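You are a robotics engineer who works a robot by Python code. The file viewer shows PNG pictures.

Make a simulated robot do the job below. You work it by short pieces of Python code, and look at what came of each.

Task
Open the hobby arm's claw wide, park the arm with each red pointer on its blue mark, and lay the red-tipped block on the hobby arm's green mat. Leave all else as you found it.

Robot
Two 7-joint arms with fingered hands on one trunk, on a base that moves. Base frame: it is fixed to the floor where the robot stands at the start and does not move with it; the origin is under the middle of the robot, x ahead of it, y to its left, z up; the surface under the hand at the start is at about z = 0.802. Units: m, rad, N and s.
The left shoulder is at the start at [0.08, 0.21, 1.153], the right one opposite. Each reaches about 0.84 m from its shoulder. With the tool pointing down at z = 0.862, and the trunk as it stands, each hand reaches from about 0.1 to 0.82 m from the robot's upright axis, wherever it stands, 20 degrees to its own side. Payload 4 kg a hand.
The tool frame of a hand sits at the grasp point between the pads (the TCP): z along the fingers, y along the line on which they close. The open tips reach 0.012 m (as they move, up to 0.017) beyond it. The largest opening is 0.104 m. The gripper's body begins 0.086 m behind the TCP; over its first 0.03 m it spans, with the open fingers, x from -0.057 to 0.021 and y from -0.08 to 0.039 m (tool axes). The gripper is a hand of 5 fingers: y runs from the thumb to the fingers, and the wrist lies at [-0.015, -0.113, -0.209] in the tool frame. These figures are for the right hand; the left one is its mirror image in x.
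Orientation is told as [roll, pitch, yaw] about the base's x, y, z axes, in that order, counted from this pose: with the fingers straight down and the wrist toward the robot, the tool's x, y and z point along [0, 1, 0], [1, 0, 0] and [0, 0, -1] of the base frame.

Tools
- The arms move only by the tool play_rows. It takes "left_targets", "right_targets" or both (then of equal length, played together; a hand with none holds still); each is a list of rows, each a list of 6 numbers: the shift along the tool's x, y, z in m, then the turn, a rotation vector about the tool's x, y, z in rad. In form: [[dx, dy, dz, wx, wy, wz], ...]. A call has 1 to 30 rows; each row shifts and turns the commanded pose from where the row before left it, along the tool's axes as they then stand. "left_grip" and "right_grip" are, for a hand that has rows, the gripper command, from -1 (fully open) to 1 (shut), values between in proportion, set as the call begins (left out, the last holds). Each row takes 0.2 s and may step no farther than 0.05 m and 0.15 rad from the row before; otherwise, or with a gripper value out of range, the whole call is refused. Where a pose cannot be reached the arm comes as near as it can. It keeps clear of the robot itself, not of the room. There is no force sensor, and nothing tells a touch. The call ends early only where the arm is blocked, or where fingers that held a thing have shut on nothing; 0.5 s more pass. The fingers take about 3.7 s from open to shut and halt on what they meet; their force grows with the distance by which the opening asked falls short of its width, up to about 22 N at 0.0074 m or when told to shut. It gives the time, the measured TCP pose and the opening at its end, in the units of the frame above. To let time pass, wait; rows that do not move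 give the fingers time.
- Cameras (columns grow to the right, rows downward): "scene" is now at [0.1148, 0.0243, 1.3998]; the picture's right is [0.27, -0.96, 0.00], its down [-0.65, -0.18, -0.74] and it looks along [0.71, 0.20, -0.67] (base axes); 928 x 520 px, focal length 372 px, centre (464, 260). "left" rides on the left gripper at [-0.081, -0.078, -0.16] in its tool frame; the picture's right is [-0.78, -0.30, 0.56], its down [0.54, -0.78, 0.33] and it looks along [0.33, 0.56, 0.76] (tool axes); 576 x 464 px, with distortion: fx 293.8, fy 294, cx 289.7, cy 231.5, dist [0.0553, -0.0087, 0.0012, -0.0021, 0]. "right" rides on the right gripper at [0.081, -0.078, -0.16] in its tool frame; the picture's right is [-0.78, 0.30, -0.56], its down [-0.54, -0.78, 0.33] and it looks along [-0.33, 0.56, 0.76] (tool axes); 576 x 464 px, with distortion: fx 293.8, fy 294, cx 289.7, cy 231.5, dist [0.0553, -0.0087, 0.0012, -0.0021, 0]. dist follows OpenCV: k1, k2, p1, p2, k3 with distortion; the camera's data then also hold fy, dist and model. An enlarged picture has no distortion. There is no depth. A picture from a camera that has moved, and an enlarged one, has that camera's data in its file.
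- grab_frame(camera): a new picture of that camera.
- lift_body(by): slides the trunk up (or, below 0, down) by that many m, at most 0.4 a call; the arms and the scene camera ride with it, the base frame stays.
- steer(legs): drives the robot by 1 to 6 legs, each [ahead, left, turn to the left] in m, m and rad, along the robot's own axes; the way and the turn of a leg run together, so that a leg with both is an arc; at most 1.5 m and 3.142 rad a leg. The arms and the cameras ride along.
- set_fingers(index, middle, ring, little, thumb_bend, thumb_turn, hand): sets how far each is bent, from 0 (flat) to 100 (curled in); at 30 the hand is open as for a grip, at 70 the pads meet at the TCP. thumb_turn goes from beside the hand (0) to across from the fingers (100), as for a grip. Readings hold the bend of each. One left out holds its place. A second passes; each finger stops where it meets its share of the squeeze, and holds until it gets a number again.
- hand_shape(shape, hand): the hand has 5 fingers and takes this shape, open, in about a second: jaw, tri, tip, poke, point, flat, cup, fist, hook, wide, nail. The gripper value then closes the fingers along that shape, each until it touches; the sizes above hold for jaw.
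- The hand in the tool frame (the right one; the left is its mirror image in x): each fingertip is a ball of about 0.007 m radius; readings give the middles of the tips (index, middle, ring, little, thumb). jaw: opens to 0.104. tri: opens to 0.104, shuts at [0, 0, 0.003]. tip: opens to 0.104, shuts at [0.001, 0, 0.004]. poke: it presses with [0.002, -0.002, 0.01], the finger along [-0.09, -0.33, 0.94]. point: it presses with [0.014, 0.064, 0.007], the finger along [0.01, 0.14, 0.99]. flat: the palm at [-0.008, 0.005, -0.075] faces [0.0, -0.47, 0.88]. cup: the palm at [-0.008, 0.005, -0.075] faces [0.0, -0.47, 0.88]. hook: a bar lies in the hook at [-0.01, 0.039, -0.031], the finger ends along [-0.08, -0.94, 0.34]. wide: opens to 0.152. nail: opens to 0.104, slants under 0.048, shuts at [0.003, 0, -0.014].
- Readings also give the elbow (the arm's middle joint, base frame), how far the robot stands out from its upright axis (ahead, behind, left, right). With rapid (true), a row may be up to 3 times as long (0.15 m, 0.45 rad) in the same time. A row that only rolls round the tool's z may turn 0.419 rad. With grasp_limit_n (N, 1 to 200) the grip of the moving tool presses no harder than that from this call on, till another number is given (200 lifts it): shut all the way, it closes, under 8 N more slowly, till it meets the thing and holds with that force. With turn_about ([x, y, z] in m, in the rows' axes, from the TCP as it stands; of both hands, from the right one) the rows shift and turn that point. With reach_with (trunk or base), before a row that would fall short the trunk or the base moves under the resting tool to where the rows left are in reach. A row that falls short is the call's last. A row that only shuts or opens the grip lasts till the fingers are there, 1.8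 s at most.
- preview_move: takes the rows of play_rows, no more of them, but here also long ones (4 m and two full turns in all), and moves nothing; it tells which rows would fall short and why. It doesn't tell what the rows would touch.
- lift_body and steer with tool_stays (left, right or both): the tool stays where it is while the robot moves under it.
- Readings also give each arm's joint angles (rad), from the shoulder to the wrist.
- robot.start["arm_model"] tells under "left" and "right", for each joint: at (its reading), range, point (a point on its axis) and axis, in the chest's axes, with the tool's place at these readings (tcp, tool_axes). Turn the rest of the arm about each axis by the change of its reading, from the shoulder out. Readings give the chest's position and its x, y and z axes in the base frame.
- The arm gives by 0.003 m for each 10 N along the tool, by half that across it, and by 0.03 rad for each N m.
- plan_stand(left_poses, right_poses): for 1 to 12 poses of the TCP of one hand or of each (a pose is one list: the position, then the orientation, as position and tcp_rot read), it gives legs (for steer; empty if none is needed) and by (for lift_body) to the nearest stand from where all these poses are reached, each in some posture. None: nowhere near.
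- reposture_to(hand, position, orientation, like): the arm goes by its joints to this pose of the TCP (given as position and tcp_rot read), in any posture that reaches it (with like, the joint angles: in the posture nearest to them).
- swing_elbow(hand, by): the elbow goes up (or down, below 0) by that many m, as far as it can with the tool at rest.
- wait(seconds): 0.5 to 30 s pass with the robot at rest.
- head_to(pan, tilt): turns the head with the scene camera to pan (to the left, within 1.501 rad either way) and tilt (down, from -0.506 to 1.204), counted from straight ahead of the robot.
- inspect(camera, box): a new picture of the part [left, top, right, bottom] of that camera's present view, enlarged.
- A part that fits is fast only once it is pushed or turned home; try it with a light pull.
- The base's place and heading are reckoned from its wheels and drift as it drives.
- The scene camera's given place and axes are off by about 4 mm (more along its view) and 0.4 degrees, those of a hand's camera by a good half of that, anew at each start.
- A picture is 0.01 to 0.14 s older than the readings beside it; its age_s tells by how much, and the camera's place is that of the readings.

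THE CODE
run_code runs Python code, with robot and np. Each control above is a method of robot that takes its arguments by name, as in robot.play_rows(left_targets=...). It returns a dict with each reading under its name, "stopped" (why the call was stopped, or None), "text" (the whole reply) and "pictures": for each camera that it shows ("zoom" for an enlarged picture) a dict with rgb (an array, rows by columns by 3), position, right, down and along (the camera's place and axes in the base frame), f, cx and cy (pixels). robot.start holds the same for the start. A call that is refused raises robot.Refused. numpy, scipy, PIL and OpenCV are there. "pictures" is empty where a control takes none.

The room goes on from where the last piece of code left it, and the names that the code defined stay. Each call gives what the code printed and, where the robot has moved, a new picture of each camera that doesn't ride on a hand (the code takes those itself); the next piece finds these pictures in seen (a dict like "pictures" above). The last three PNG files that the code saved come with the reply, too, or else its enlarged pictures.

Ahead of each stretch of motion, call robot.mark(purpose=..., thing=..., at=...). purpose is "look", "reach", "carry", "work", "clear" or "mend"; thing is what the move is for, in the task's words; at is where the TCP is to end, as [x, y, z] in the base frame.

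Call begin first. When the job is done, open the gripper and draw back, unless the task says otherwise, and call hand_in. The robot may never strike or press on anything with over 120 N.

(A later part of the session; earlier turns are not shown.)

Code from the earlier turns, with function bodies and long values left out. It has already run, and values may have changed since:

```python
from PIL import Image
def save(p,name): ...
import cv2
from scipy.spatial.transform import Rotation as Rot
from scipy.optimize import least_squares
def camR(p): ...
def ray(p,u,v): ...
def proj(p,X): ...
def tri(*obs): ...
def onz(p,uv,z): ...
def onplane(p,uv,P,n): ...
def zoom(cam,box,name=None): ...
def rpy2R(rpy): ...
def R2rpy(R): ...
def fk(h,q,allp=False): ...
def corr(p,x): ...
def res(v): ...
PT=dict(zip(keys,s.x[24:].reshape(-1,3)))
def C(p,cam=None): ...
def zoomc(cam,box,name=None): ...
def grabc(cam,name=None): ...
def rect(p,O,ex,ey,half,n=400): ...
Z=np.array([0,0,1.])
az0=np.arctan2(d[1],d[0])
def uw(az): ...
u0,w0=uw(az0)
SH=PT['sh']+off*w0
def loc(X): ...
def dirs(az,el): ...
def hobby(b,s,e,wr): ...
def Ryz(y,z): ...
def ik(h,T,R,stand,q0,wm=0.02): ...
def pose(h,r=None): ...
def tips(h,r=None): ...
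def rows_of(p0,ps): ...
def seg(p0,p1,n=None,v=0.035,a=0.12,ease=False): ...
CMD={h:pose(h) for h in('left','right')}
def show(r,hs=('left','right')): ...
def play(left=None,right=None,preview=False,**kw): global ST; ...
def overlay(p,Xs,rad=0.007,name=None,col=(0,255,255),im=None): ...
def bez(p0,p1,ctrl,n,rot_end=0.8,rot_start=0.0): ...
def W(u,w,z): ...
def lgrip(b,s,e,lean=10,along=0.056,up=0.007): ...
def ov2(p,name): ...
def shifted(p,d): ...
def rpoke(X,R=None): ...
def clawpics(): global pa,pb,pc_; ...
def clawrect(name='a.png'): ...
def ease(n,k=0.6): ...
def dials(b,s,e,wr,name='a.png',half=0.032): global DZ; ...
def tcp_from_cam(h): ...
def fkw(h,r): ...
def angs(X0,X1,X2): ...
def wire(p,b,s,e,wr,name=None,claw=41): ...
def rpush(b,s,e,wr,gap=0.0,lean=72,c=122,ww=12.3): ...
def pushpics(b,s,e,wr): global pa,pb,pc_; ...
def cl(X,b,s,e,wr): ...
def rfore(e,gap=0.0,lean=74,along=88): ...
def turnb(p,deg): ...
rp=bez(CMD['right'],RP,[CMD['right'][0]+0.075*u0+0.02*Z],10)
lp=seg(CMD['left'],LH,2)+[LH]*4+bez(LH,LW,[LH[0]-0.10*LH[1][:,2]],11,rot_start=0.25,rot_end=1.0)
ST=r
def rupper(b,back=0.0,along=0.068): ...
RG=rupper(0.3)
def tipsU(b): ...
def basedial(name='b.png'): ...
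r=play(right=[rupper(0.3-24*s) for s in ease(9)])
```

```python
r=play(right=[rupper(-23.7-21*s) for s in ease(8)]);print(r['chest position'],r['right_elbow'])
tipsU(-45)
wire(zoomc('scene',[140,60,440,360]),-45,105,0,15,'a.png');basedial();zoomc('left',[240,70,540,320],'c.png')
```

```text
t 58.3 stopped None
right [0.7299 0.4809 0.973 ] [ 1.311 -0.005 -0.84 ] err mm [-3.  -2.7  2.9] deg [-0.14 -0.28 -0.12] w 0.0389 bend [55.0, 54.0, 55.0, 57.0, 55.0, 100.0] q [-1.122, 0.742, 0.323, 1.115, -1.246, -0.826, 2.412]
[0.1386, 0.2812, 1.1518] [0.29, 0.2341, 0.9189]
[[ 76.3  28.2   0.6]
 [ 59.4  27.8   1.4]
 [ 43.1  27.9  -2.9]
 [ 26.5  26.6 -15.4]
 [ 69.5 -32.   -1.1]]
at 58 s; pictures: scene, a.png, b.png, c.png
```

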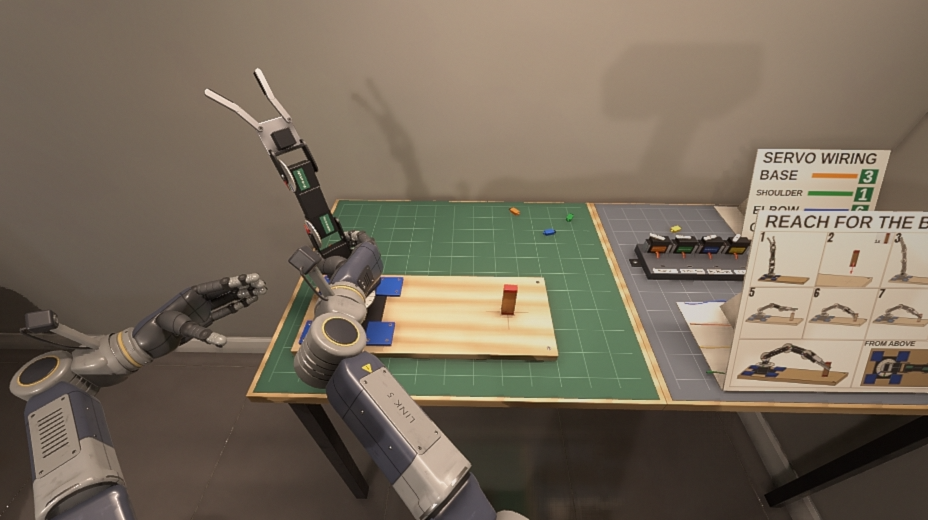

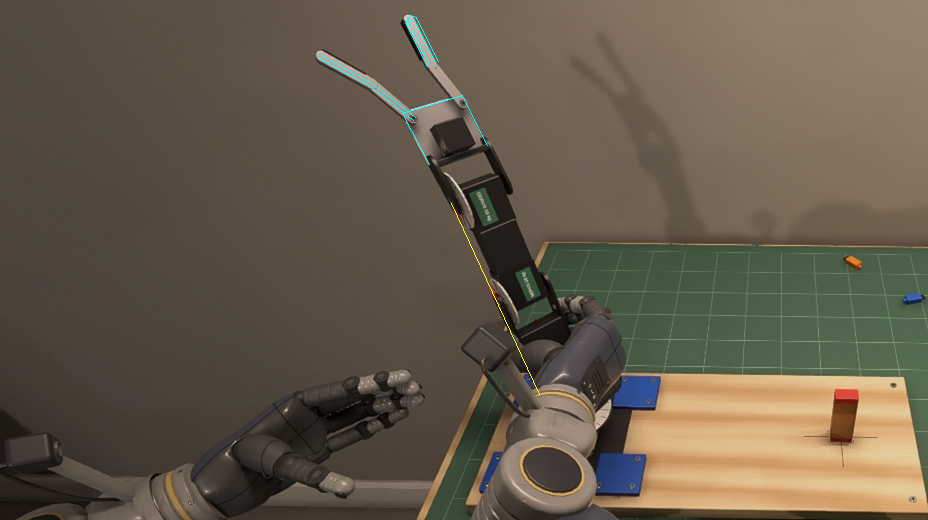

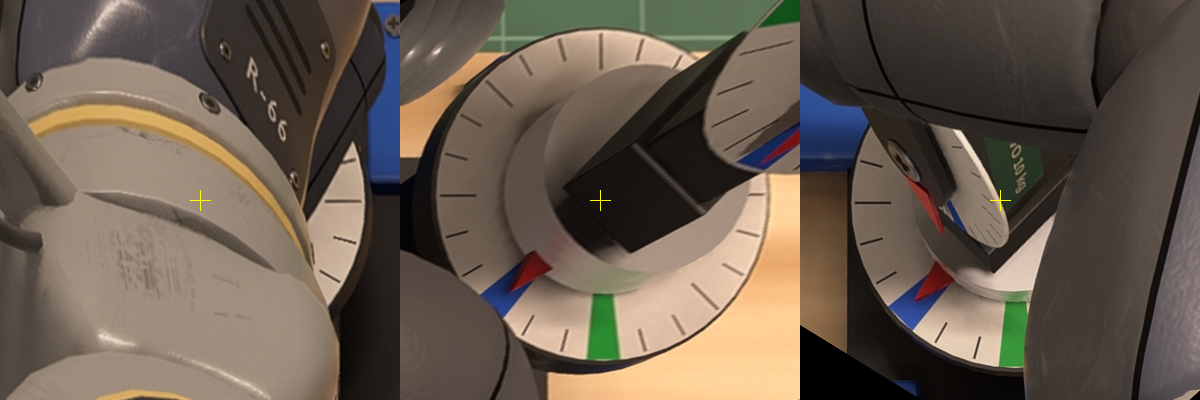

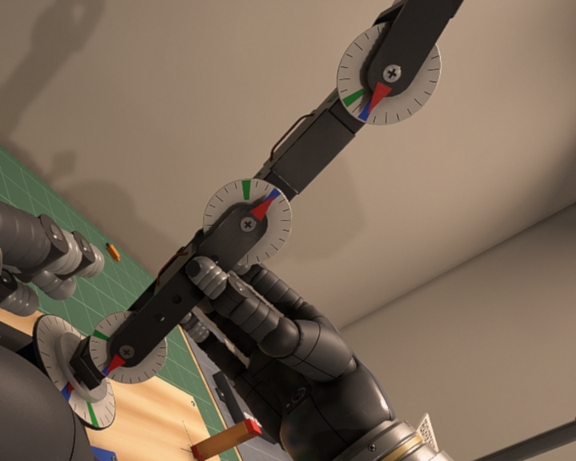

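```python
pa=ov2(zoomc('scene',[470,272,550,330]),'a.png')
BC=W(296.3,-0.7,-47.5)
def rblock(lean=70,h=12,inside=1.5,back=0.0):
    l=np.radians(lean);R=Ryz(u0,np.sin(l)*w0-np.cos(l)*Z)
    G=BC+(h*Z-inside*w0)/1000
    return G-R@np.array([0,0,0.003+back]),R
BG=rblock();BP=rblock(back=0.06)
RB=(CMD['right'][0]-0.06*CMD['right'][1][:,2],CMD['right'][1])
l=np.radians(-20);PLR=Ryz(w0,-np.cos(l)*Z-np.sin(l)*u0);PL=(np.array([0.68,0.02,0.815]),PLR)
r=robot.preview_move(right_targets=rows_of(CMD['right'],[RB]+seg(RB,BP,8)+[BG]));print(r['text'])
r=robot.preview_move(right_targets=rows_of(CMD['right'],[RB]+seg(RB,BP,8)+[BG,(BG[0]+0.04*Z,BG[1])]+seg((BG[0]+0.04*Z,BG[1]),(PL[0]+0.07*Z,PLR),14)+[PL]));print(r['text'])
q=np.array(ST['right_joint angles']);stand=(0.138,0.281,0.062,1.152)
for sgn in (-1,):
    stand=(0.138,0.281,sgn*0.062,1.152);q=np.array(ST['right_joint angles'])
    for p in [RB]+seg(RB,BP,3)+[BG]+seg((BG[0]+0.04*Z,BG[1]),(PL[0]+0.07*Z,PLR),6)+[PL]:
        q,er,mg,pts=ik('right',*p,stand,q);print('  ',q.round(2),round(er,3),round(mg,2),pts[3].round(2),pts[5].round(2))
```

```text
every row is in reach
right fingertips at the last pose, as now bent (base frame): [[0.699, 0.149, 0.876], [0.695, 0.149, 0.86], [0.685, 0.149, 0.846], [0.668, 0.151, 0.836], [0.7, 0.208, 0.871]]
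every row is in reach
right fingertips at the last pose, as now bent (base frame): [[0.706, 0.022, 0.811], [0.705, 0.006, 0.816], [0.704, -0.008, 0.825], [0.702, -0.018, 0.843], [0.647, 0.021, 0.814]]
   [-1.14  0.59  0.27  1.39 -1.1  -0.93  2.28] 0.0 0.72 [0.27 0.2  0.89] [0.46 0.39 1.03]
   [-1.13  0.45  0.23  1.5  -1.22 -1.17  2.44] 0.0 0.56 [0.25 0.17 0.87] [0.44 0.36 1.  ]
   [-1.12  0.34  0.24  1.56 -1.3  -1.37  2.56] 0.0 0.44 [0.24 0.14 0.86] [0.43 0.34 0.97]
   [-1.1   0.26  0.32  1.56 -1.35 -1.52  2.66] 0.0 0.34 [0.23 0.12 0.86] [0.45 0.3  0.95]
   [-1.02  0.38  0.4   1.35 -1.4  -1.35  2.71] 0.0 0.29 [0.25 0.15 0.87] [0.5  0.3  0.93]
   [-0.96  0.32  0.42  1.64 -1.2  -1.25  2.11] 0.0 0.75 [0.24 0.13 0.86] [0.49 0.25 0.98]
   [-0.86  0.28  0.44  1.77 -0.97 -1.18  1.58] 0.0 0.8 [0.24 0.12 0.86] [0.49 0.2  1.01]
   [-0.75  0.31  0.47  1.83 -0.73 -1.19  1.02] 0.0 0.73 [0.26 0.12 0.86] [0.5  0.16 1.03]
   [-0.65  0.41  0.5   1.82 -0.57 -1.28  0.5 ] 0.0 0.73 [0.28 0.13 0.87] [0.52 0.12 1.06]
   [-0.59  0.53  0.56  1.76 -0.52 -1.38  0.04] 0.0 0.63 [0.31 0.14 0.88] [0.54 0.1  1.08]
   [-0.58  0.65  0.65  1.66 -0.59 -1.45 -0.38] 0.0 0.56 [0.34 0.16 0.9 ] [0.57 0.08 1.09]
   [-0.65  0.52  0.75  1.58 -0.55 -1.26 -0.3 ] 0.0 0.75 [0.31 0.15 0.89] [0.57 0.08 1.02]
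at 58 s; pictures: scene, a.png
```

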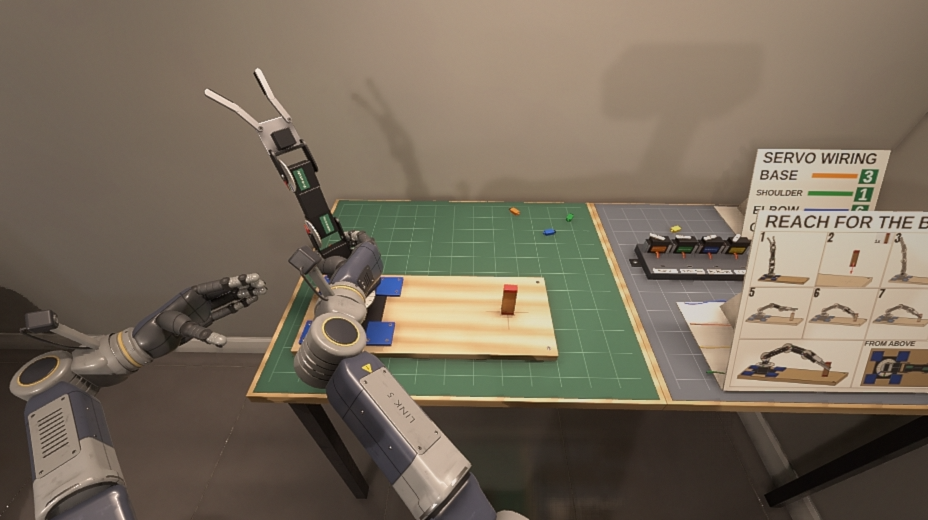

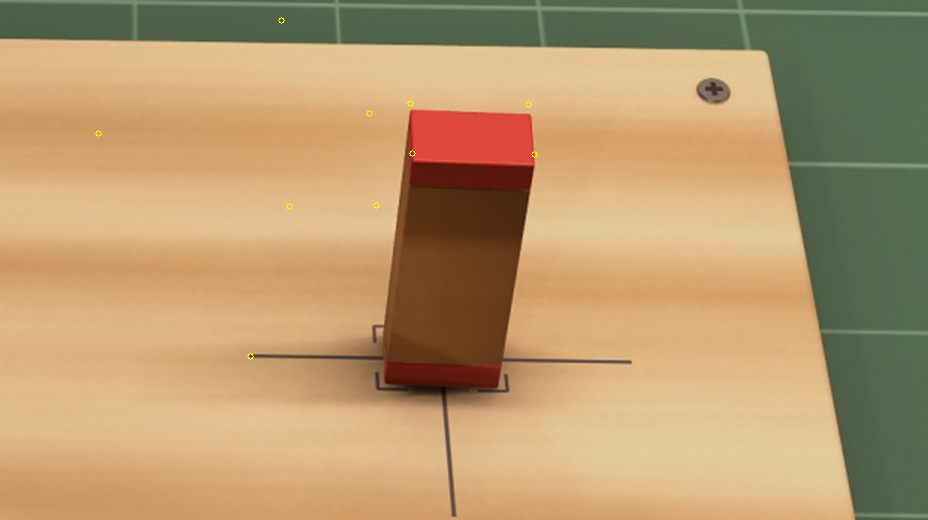

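```python
cs=np.array([onz(pa,uv,0.8944) for uv in[(410,110),(531,114),(534,164),(412,161)]]);print([loc(c)*1000 for c in cs])
BC=cs.mean(0)-0.0372*Z;print(BC)
BG=rblock(76,18);BP=rblock(76,18,back=0.045)
rp=seg(CMD['right'],(CMD['right'][0]-0.03*CMD['right'][1][:,2],CMD['right'][1]),2)
rp+=bez(rp[-1],BP,[rp[-1][0]-0.07*rp[-1][1][:,2],BP[0]-0.04*BP[1][:,2]+0.03*Z],15,rot_start=0.08,rot_end=0.9)
r=robot.preview_move(right_targets=rows_of(CMD['right'],rp+[BG]));print(r['text'])
if 'every row is in reach' in r['text']:
    robot.mark(purpose='clear',thing="hobby arm",at=[float(v) for v in rp[1][0]])
    r=play(right=[CMD['right']],right_grip=-0.5)
    robot.mark(purpose='reach',thing="red-tipped block",at=[float(v) for v in BG[0]])
    r=play(right=rp,right_grip=-1.0)
    if not r['stopped']:
        r=robot.hand_shape(shape='tri',hand='right');ST=r;show(r,['right']);print(r['right_fingertips'])
    BK=np.array([BC+a*0.012*u0+b*0.00675*w0+c*0.0372*Z for a in(-1,1) for b in(-1,1) for c in(-1,1)])
    p=zoomc('right',[180,100,420,400]);overlay(p,tips('right'),im=overlay(p,BK,rad=0.0007,col=(255,255,0)),name='a.png');pr=p
    basedial();zoomc('left',[240,70,540,320],'c.png')
```

```text
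[array([284.2357,   4.7712, -10.2548]), array([308.711 ,   4.2329, -10.2548]), array([308.1832,  -9.2695, -10.2548]), array([283.8447,  -9.0239, -10.2548])]
[0.699  0.1763 0.8572]
every row is in reach
right fingertips at the last pose, as now bent (base frame): [[0.697, 0.149, 0.883], [0.694, 0.149, 0.866], [0.686, 0.15, 0.851], [0.67, 0.152, 0.839], [0.698, 0.208, 0.877]]
t 59.6 stopped None
right [0.7314 0.4806 0.9739] [ 1.311 -0.001 -0.838] err mm [-1.5 -3.   3.8] deg [ 0.03 -0.12 -0.  ] w 0.0793 bend [40.0, 40.0, 40.0, 42.0, 39.0, 99.0] q [-1.121, 0.745, 0.323, 1.112, -1.243, -0.822, 2.414]
t 63.6 stopped None
right [0.6487 0.1772 0.8887] [ 1.328  0.004 -1.63 ] err mm [-2.3 -1.9  1.9] deg [ 0.22 -0.1  -0.08] w 0.098 bend [33.0, 30.0, 30.0, 31.0, 33.0, 97.0] q [-1.173, 0.248, 0.421, 1.51, -1.45, -1.44, 2.803]
t 64.6 stopped None
right [0.6487 0.1773 0.8887] [ 1.326  0.002 -1.631] err mm [-2.3 -1.8  1.9] deg [ 0.12  0.02 -0.14] w 0.1034 bend [30.0, 30.0, 93.0, 92.0, 30.0, 97.0] q [-1.173, 0.248, 0.421, 1.51, -1.45, -1.44, 2.801]
[[0.0087, 0.0592, 0.003], [-0.0086, 0.0592, 0.0045], [-0.0248, -0.0074, -0.0535], [-0.0356, -0.0091, -0.0551], [0.0006, -0.0589, 0.002]]
at 65 s; pictures: scene, a.png, b.png, c.png
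```

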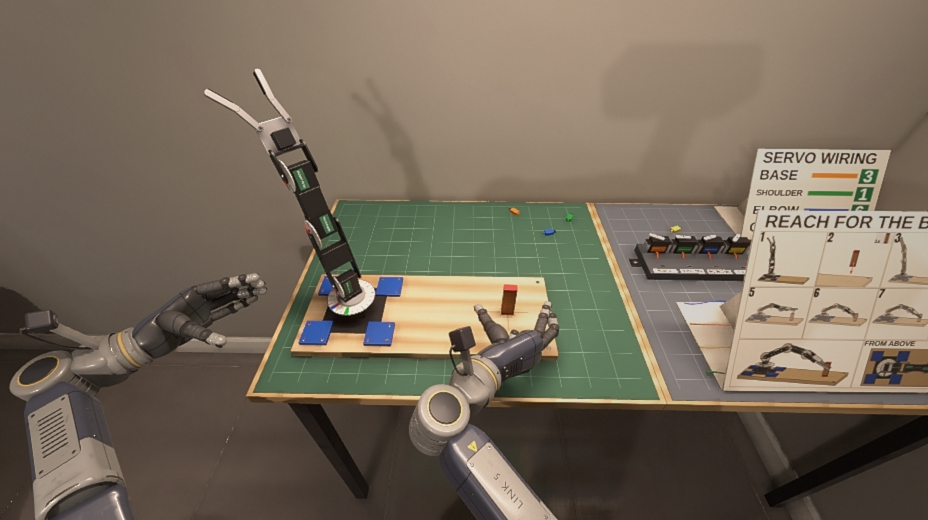

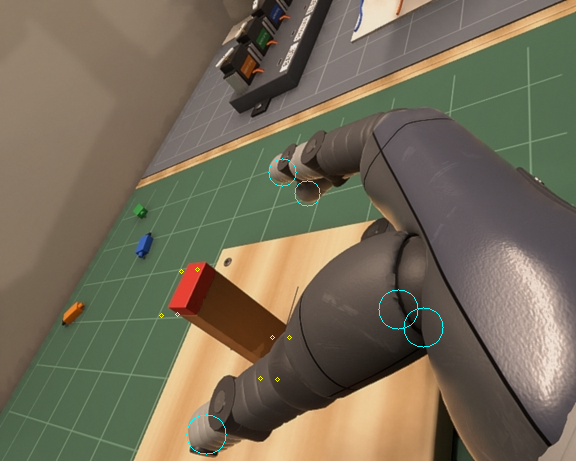

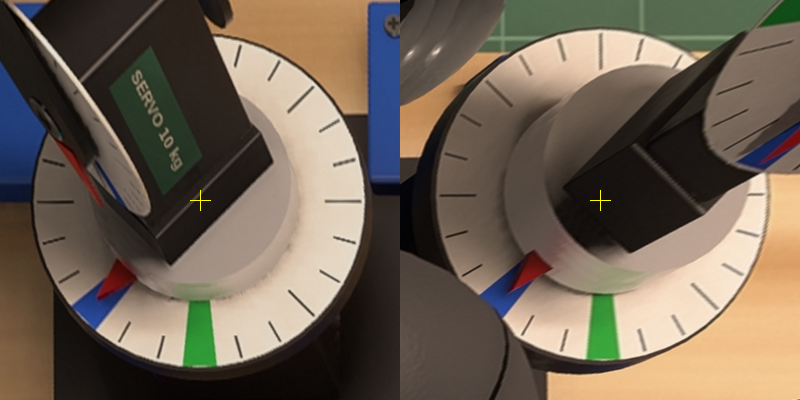

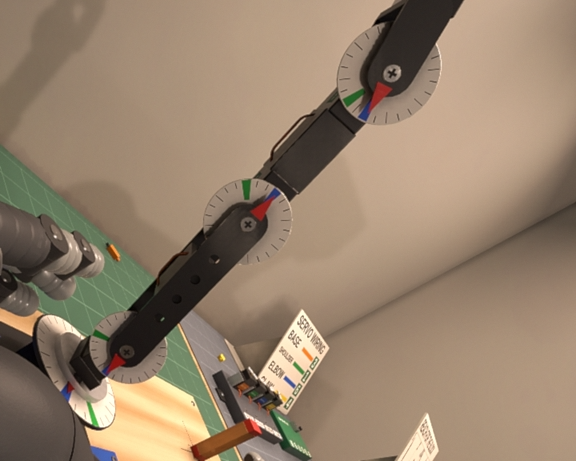

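```python
pr=zoomc('right',[205,235,335,345]);overlay(pr,BK,rad=0.0007,col=(255,255,0),name='a.png')
ps=zoomc('scene',[465,272,570,345]);overlay(ps,tips('right'),im=overlay(ps,np.r_[BK,[PT['x_l'],PT['x_r'],PT['x_n']]],rad=0.0007,col=(255,255,0)),name='b.png')
c=proj(grabc('left'),BC)[0];pl=zoomc('left',[c[0]-35,c[1]-30,c[0]+55,c[1]+55]);overlay(pl,tips('right'),im=overlay(pl,BK,rad=0.0007,col=(255,255,0)),name='c.png')
```

```text
at 65 s; pictures: a.png, b.png, c.png
```

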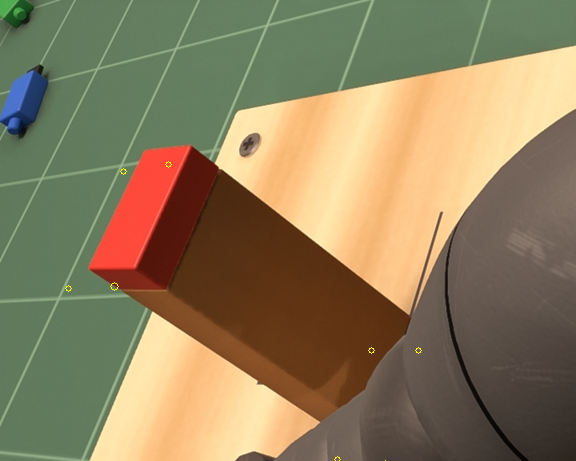

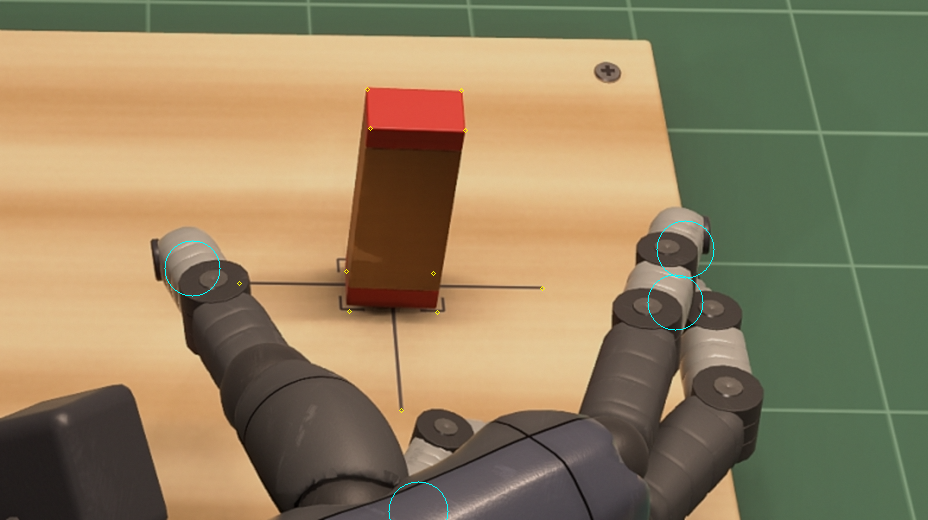

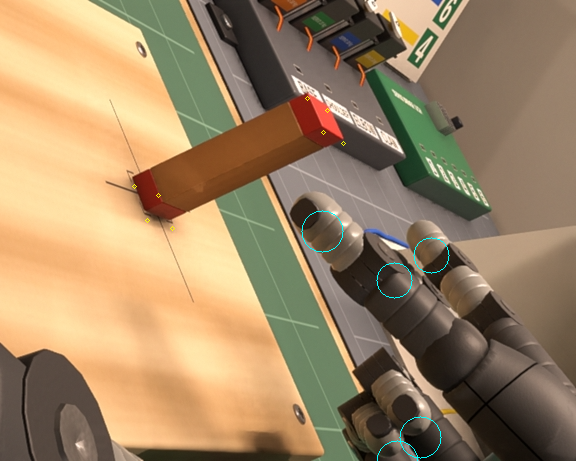

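```python
scr=onz(ps,(607,71),0.8203);crn=onz(ps,(650,41),0.820)
top=[onz(ps,uv,0.8944) for uv in[(367,88),(462,91),(465,132),(368,129)]]
pts=np.array([PT['x_r'],scr,crn]+top);uvs=np.array([(441,212),(249,144),(237,111),(89,269),(146,149),(191,146),(136,270)],float)
print(uvs-proj(pr,pts))
def f(x):
    q=shifted(pr,x[:3]);D=Rot.from_rotvec(x[3:]).as_matrix()
    for k in('right','down','along'): q[k]=D@q[k]
    return np.r_[(proj(q,pts)-uvs).ravel()/1.5,x[:3]/0.003,x[3:]/0.004]
s=least_squares(f,np.zeros(6),x_scale=0.001);print(s.x*1000,s.fun.round(1))
T,R=tcp_from_cam('right');Tt=pr['position']+s.x[:3]+Rot.from_rotvec(s.x[3:]).as_matrix()@(T-pr['position']);print(T,Tt,CMD['right'][0])
X,e=tri((ps,(190,256)),(shifted(pl,[-0.002,0,0]),(320,218)));print('thumb',X,e,CMD['right'][1].T@(X-CMD['right'][0]))
X,e=tri((ps,(678,233)),(shifted(pl,[-0.002,0,0]),(425,238)));print('index',X,e,CMD['right'][1].T@(X-CMD['right'][0]))
```

```text
[[ 17.9094 -18.0334]
 [ 16.0313 -16.5837]
 [ 14.2625 -12.8199]
 [ 21.317  -19.0957]
 [ 21.1002 -20.5304]
 [ 20.5742 -17.8667]
 [ 22.7473 -18.175 ]]
[ 3.377   2.105   0.1583  4.6031 -2.0771  4.2923] [ 0.1  0.8 -0.7  1.3  0.1 -1.   0.3 -0.  -0.4  1.3  0.4 -0.9 -0.1 -1.   1.1  0.7  0.1  1.2 -0.5  1.1]
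[0.6497 0.177  0.8883] [0.6537 0.1802 0.8883] [0.651  0.1791 0.8868]
thumb [0.6566 0.2363 0.8904] [0.0003, 0.0003] [ 0.004  -0.0575  0.0013]
index [0.6544 0.1188 0.8973] [0.0, 0.0] [0.0118 0.06   0.0041]
at 65 s; pictures: none, as the robot has not moved
```

```python
BG=rblock(76,15,inside=1.5);BG=(BG[0]+np.array([-0.0017,-0.0015,-0.002]),BG[1])
robot.mark(purpose='reach',thing="red-tipped block",at=[float(v) for v in BG[0]])
r=play(right=seg(CMD['right'],BG,7,ease=True),right_grip=0.05)
def blockpics():
    global pr,ps,pl
    pr=zoomc('right',[205,205,375,365]);overlay(pr,tips('right')[[0,1,4]],name='a.png')
    ps=zoomc('scene',[465,272,570,345]);overlay(ps,tips('right')[[0,1,4]],name='b.png')
    c=proj(grabc('left'),BC)[0];pl=zoomc('left',[c[0]-35,c[1]-30,c[0]+55,c[1]+55]);overlay(pl,tips('right')[[0,1,4]],name='c.png')
    print(ST['right_fingertips'])
blockpics()
```

```text
t 66.4 stopped None
right [0.6913 0.1746 0.8741] [ 1.326  0.002 -1.631] err mm [-1.6 -0.5  3.2] deg [ 0.12  0.02 -0.14] w 0.0492 bend [51.0, 51.0, 95.0, 96.0, 52.0, 100.0] q [-1.103, 0.342, 0.487, 1.356, -1.501, -1.307, 2.85]
[[0.0087, 0.0316, 0.0038], [-0.0092, 0.0316, 0.0041], [-0.0252, -0.0065, -0.0547], [-0.0374, -0.0088, -0.0625], [-0.0004, -0.0316, 0.0032]]
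at 66 s; pictures: scene, a.png, b.png, c.png
```

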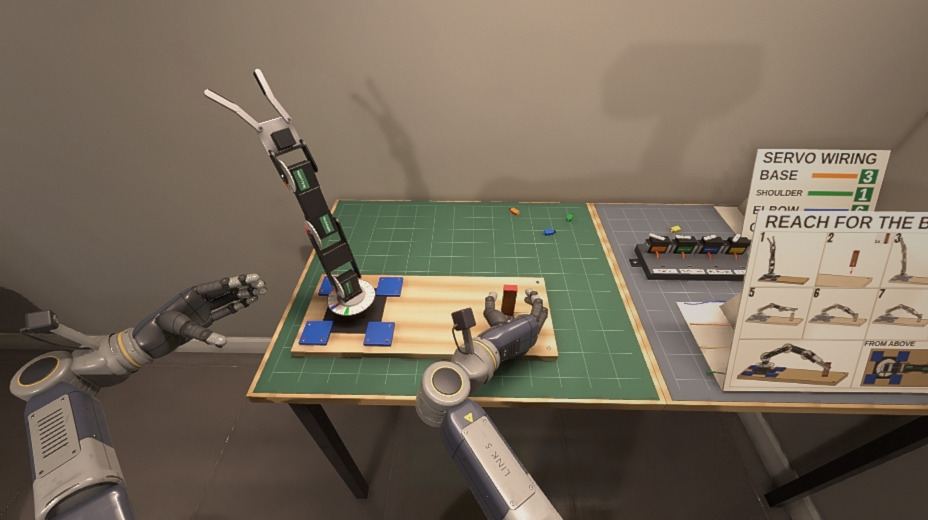

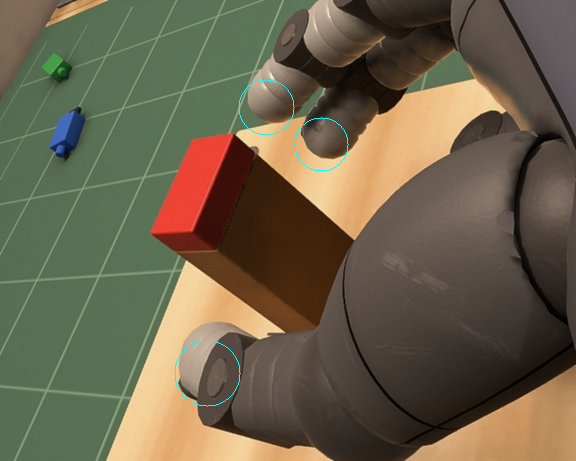

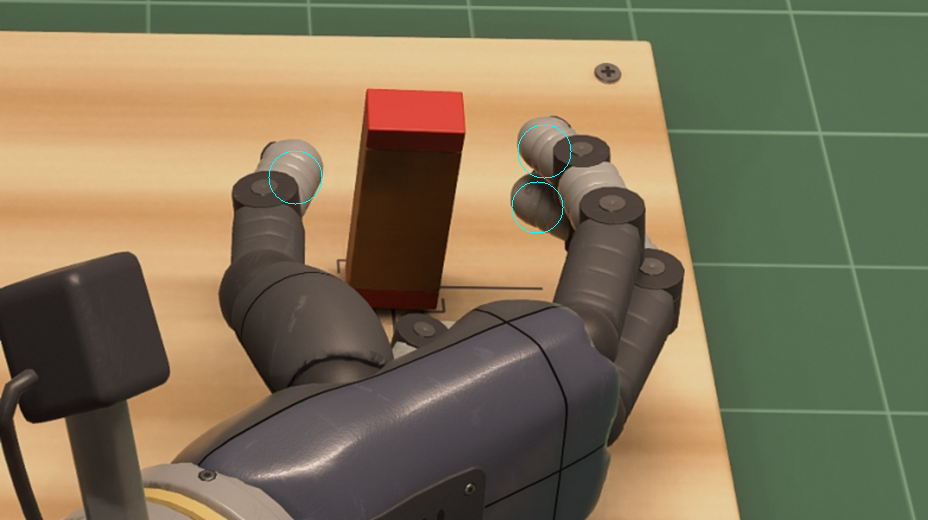

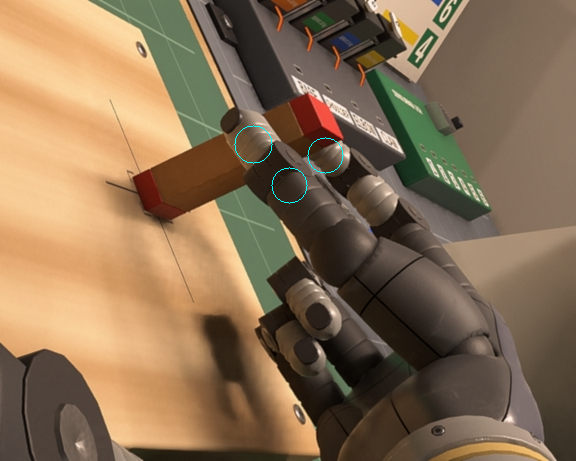

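```python
tc=np.mean(top,axis=0)
dr=np.mean([(152,234),(194,136),(234,133),(194,231)],axis=0)-proj(pr,tc)[0];ds=np.mean([(367,89),(462,92),(465,133),(368,130)],axis=0)-proj(ps,tc)[0]
out={}
for n_,a,b in(('index',(271,98),(544,142)),('middle',(323,136),(535,198)),('thumb',(212,355),(294,168))):
    X,e=tri((pr,np.array(a)-dr),(ps,np.array(b)-ds));out[n_]=(loc(X)-loc(tc))*1000;print(n_,out[n_],e)
```

```text
index [ 34.3878   3.964  -14.5754] [0.0007, 0.0007]
middle [ 33.7159   0.0335 -31.8347] [0.001, 0.001]
thumb [-30.0012  -3.6561 -18.3357] [0.0002, 0.0002]
at 66 s; pictures: none, as the robot has not moved
```

```python
BG=(BG[0]-0.002*u0,BG[1])
r=play(right=[BG]*7,right_grip=1.0,grasp_limit_n=8)
blockpics()
```

```text
t 68.3 stopped None
right [0.6915 0.1762 0.8743] [ 1.327  0.004 -1.628] err mm [-1.5 -0.9  3.4] deg [ 0.23 -0.04  0.03] w 0.0214 bend [63.0, 63.0, 97.0, 98.0, 61.0, 100.0] q [-1.105, 0.346, 0.485, 1.353, -1.503, -1.311, 2.85]
[[0.009, 0.0161, 0.0049], [-0.0083, 0.0172, 0.0043], [-0.0251, -0.0073, -0.058], [-0.0365, -0.0078, -0.0646], [0.0007, -0.0185, 0.0036]]
at 68 s; pictures: scene, a.png, b.png, c.png
```

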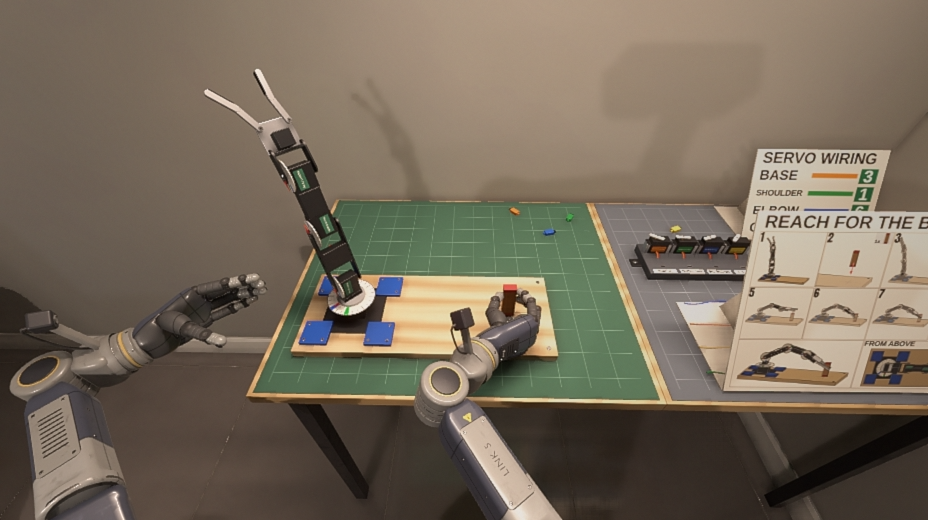

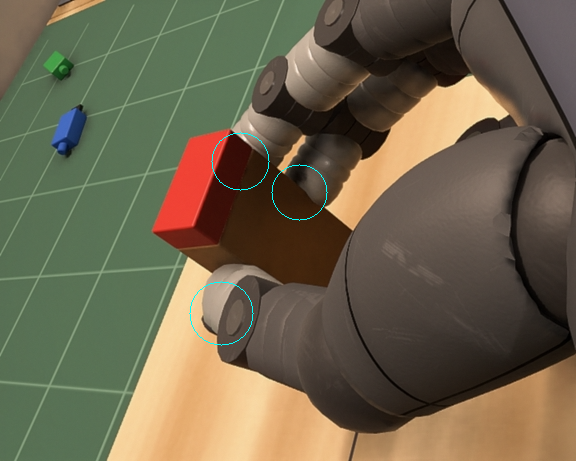

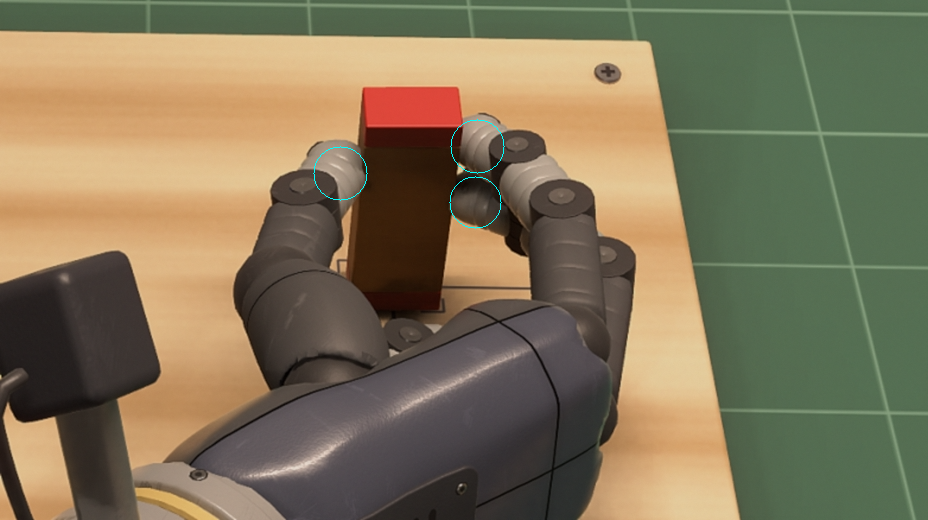

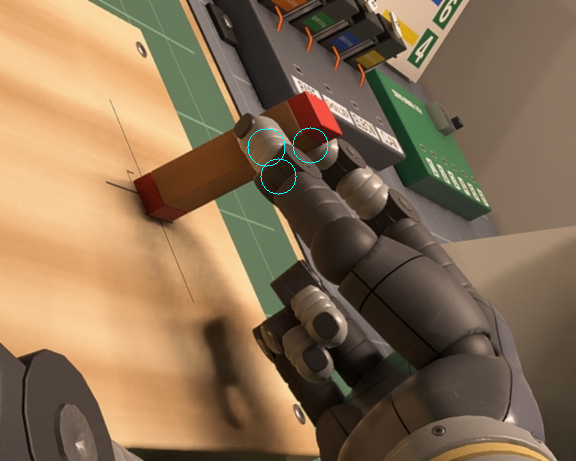

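```python
l=np.radians(-13);PLR=Ryz(w0,-np.cos(l)*Z-np.sin(l)*u0);PL=(np.array([0.675,0.022,0.814]),PLR)
PA=(PL[0]+0.018*Z,PLR)
rp=bez(BG,PA,[BG[0]+0.10*Z,PA[0]+0.11*Z],26,rot_start=0.07,rot_end=0.93)
print(np.abs(np.array(rows_of(CMD['right'],rp))).max(0),max(np.linalg.norm(x[3:]) for x in rows_of(CMD['right'],rp)))
r=robot.preview_move(right_targets=rows_of(CMD['right'],rp+[PL]));print(r['text'])
if 'every row is in reach' in r['text']:
    robot.mark(purpose='carry',thing="red-tipped block",at=[float(v) for v in PL[0]])
    r=play(right=rp);print(r['right_fingertips'])
    pr=zoomc('right',[215,215,385,375],'a.png');ps=zoomc('scene',[520,270,680,390],'b.png')
    c=proj(grabc('left'),PA[0])[0];pl=zoomc('left',[c[0]-35,c[1]-30,c[0]+35,c[1]+30],'c.png')
```

```text
[0.0113 0.0092 0.0099 0.0498 0.0668 0.0812] 0.11633568664221747
every row is in reach
right fingertips at the last pose, as now bent (base frame): [[0.69, 0.029, 0.81], [0.69, 0.012, 0.814], [0.666, 0.011, 0.878], [0.664, 0.002, 0.887], [0.655, 0.022, 0.813]]
t 73.9 stopped None
right [0.6734 0.0207 0.8327] [-0.226 -0.003 -0.061] err mm [-1.6 -1.3  0.7] deg [ 0.04 -0.17 -0.18] w 0.0215 bend [63.0, 63.0, 100.0, 100.0, 61.0, 100.0] q [-0.433, 0.478, 0.508, 1.669, -0.344, -1.401, -0.246]
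[[0.009, 0.0161, 0.0049], [-0.0084, 0.0162, 0.0028], [-0.0254, -0.0043, -0.0663], [-0.0368, -0.0053, -0.0706], [0.0007, -0.0185, 0.0036]]
at 74 s; pictures: scene, a.png, b.png, c.png
```

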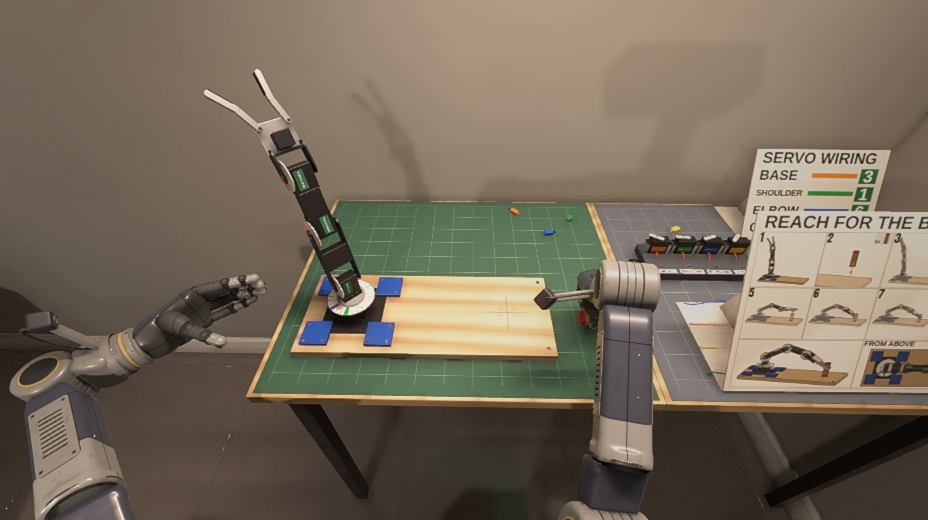

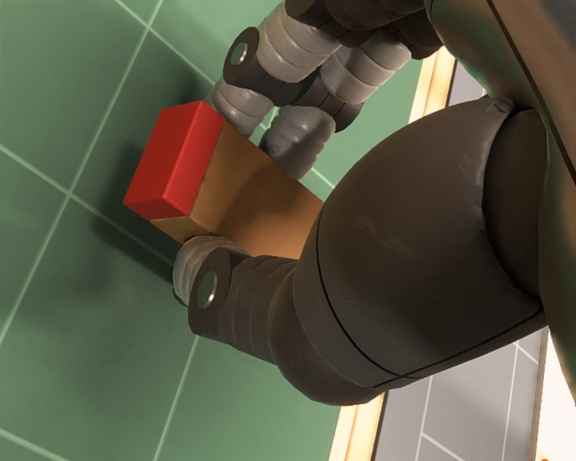

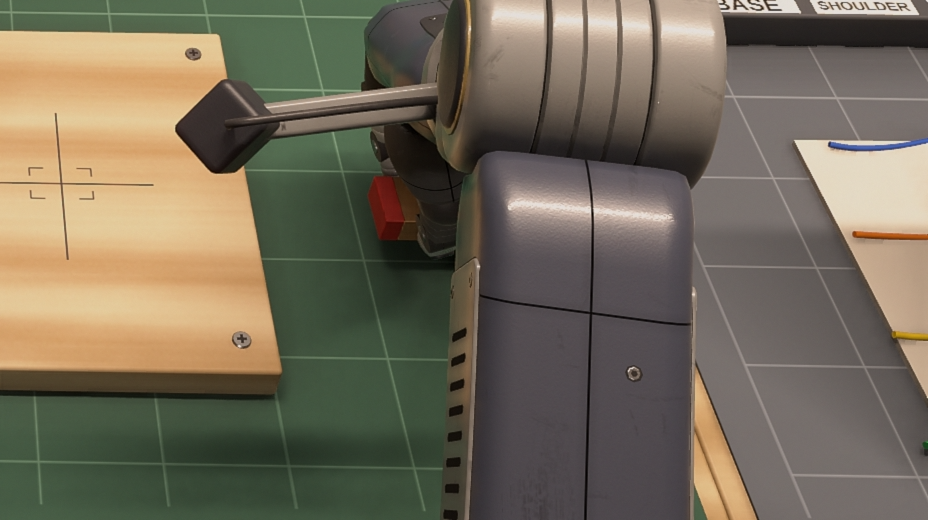

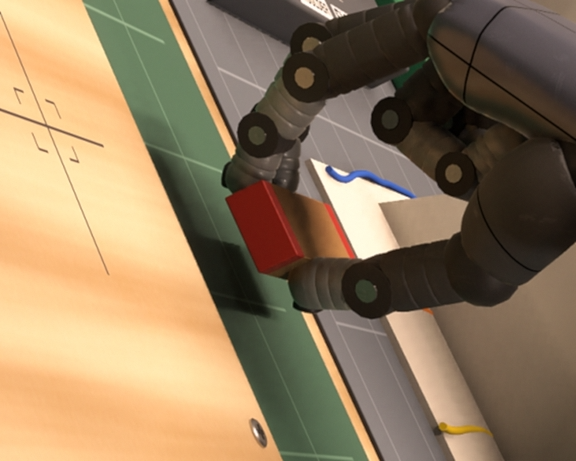

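```python
for a,b in(((70,193),(355,259)),((148,27),(336,172))): print(onz(pr,a,0.802),onz(ps,b,0.802),tri((pr,a),(ps,b)))
print('bn',tri((pr,(125,202)),(ps,(379,239))),tri((pr,(125,202)),(ps,(379,239)),(pl,(260,271))))
print('tn',tri((pr,(163,197)),(ps,(387,217))),tri((pr,(163,197)),(ps,(387,217)),(pl,(301,255))))
print('tf',tri((pr,(203,101)),(ps,(376,177))),tri((pr,(203,101)),(ps,(376,177)),(pl,(265,181))))
X=tri((ps,(376,177)),(pl,(265,181)))[0];print(X,'far end',onplane(pl,(329,204),X+0.0745*u0,u0),'bf',onplane(pl,(226,199),X,u0),'bn',onplane(pl,(260,271),X,u0))
print('idx low',onplane(pl,(222,178),X+0.014*u0,u0),'thumb low',onplane(pl,(293,306),X+0.02*u0,u0))
print('screw',tri((ps,(241,339)),(pl,(258,432))))
```

```text
[0.6685 0.0437 0.802 ] [0.6684 0.0474 0.802 ] (array([0.6654, 0.0483, 0.8078]), [0.0014, 0.0014])
[0.7183 0.0411 0.802 ] [0.7173 0.0439 0.802 ] (array([0.7109, 0.0471, 0.8114]), [0.0008, 0.0008])
bn (array([0.6655, 0.0414, 0.8211]), [0.0004, 0.0004]) (array([0.6655, 0.0418, 0.8222]), [0.0002, 0.001, 0.0011])
tn (array([0.6652, 0.0418, 0.8358]), [0.0005, 0.0005]) (array([0.6652, 0.0421, 0.8365]), [0.0007, 0.0004, 0.0005])
tf (array([0.6904, 0.0388, 0.8327]), [0.0004, 0.0004]) (array([0.6891, 0.0401, 0.8354]), [0.0002, 0.001, 0.001])
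[0.6891 0.0399 0.8354] far end [ 0.6874 -0.0346  0.8349] bf [0.6901 0.0399 0.8221] bn [0.6665 0.0412 0.8226]
idx low [0.6989 0.0253 0.8201] thumb low [0.6559 0.0218 0.8226]
screw (array([0.6186, 0.1116, 0.8206]), [0.0009, 0.0009])
at 74 s; pictures: none, as the robot has not moved
```

```python
Xc=onz(ps,(200,371),0.820);zm=onplane(ps,(198,393),Xc,w0)[2];print('mat z',zm)
if 0.799<zm<0.806:
    PD=(PA[0]-(0.8201-max(zm,0.802))*Z,PLR)
    robot.mark(purpose='carry',thing="red-tipped block",at=[float(v) for v in PD[0]])
    r=play(right=seg(PA,PD,5,ease=True));print(r['right_fingertips'])
    c=proj(grabc('left'),PD[0])[0];pl=zoomc('left',[c[0]-35,c[1]-30,c[0]+35,c[1]+30],'c.png')
    pr=zoomc('right',[215,215,385,375],'a.png');ps=zoomc('scene',[545,290,635,350],'b.png')
```

```text
mat z 0.8032585236282416
t 75.2 stopped None
right [0.6736 0.0218 0.8184] [-0.225 -0.003 -0.061] err mm [-1.4 -0.2  3.2] deg [ 0.1  -0.18 -0.18] w 0.0215 bend [63.0, 63.0, 100.0, 100.0, 61.0, 100.0] q [-0.436, 0.449, 0.51, 1.644, -0.333, -1.354, -0.225]
[[0.009, 0.0161, 0.0049], [-0.0084, 0.0162, 0.0028], [-0.0254, -0.0043, -0.0663], [-0.0368, -0.0053, -0.0706], [0.0007, -0.0185, 0.0036]]
at 75 s; pictures: scene, c.png, a.png, b.png
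```

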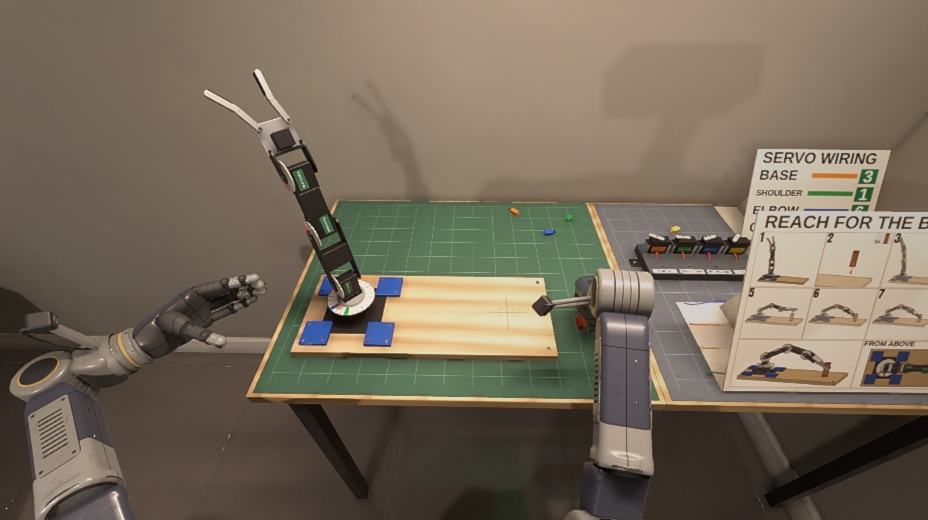

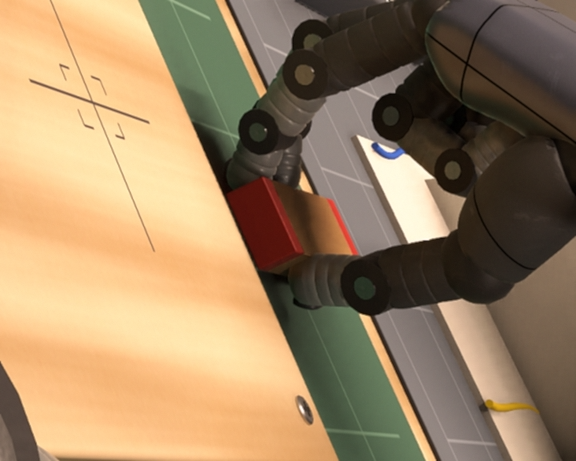

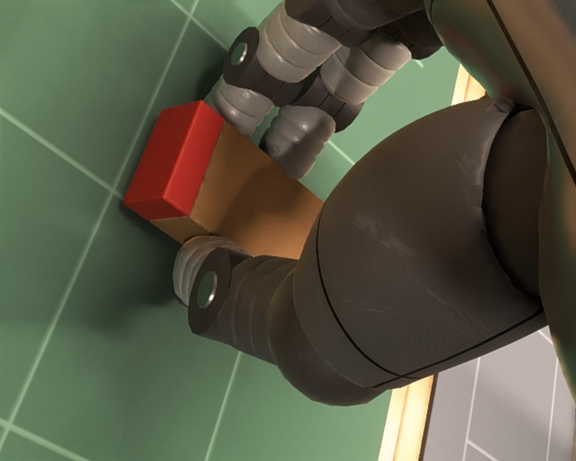

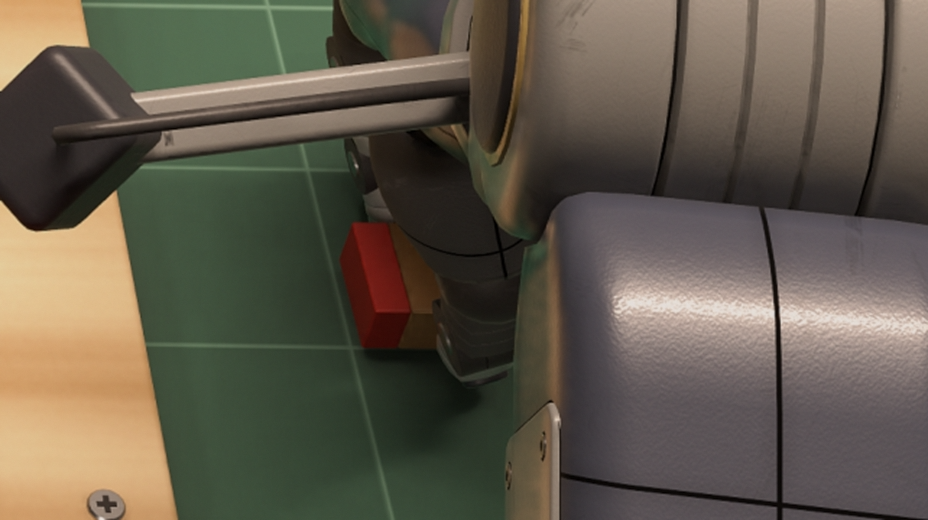

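```python
PD2=(PD[0]-0.0015*Z,PLR)
RE=(np.array([0.62,0.0,0.95]),rpy2R([0.1,0,-0.06]))
rp=bez(PD2,RE,[PD2[0]+0.09*Z],10,rot_start=0.2,rot_end=1.0)
r=robot.preview_move(right_targets=rows_of(CMD['right'],[PD2]+rp));print(r['text'])
if 'every row is in reach' in r['text']:
    robot.mark(purpose='clear',thing="red-tipped block",at=[float(v) for v in RE[0]])
    r=play(right=[PD2]*4,right_grip=0.0)
    r=play(right=rp,right_grip=-1.0,grasp_limit_n=200)
    ps=zoomc('scene',[490,190,690,410],'a.png');grabc('right','b.png')
    H=hobby(-45,105,0,15);u,w=uw(az0+np.radians(-45));Lc=grabc('left');ims=[]
    for O in (SH,H['E'],H['W']):
        c=proj(Lc,O-0.0205*w)[0];p=zoomc('left',[c[0]-48,c[1]-40,c[0]+48,c[1]+40]);ims.append(rect(p,O-0.0205*w,u,Z,0.032,300))
    O=np.array([SH[0],SH[1],0.86]);c=proj(grabc('scene'),O)[0];ims.append(rect(zoomc('scene',[c[0]-42,c[1]-42,c[0]+42,c[1]+42]),O,u0,w0,0.052,300))
    Image.fromarray(np.hstack(ims)).save('c.png')
```

```text
every row is in reach
right fingertips at the last pose, as now bent (base frame): [[0.635, 0.008, 0.948], [0.634, -0.01, 0.948], [0.612, -0.032, 1.015], [0.61, -0.044, 1.017], [0.599, 0.001, 0.949]]
t 76.5 stopped None
right [0.6738 0.0214 0.8157] [-0.226 -0.003 -0.061] err mm [-1.2 -0.6  2. ] deg [ 0.04 -0.17 -0.18] w 0.0527 bend [45.0, 50.0, 97.0, 97.0, 52.0, 100.0] q [-0.438, 0.443, 0.51, 1.642, -0.333, -1.349, -0.222]
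t 79.6 stopped None
right [ 0.6175 -0.0019  0.9502] [ 0.102 -0.002 -0.062] err mm [-2.5 -1.9  0.2] deg [ 0.11 -0.12 -0.11] w 0.0966 bend [31.0, 30.0, 95.0, 96.0, 34.0, 97.0] q [-0.271, 0.74, 0.649, 1.918, -0.127, -1.936, -0.422]
at 81 s; pictures: scene, a.png, b.png, c.png
```

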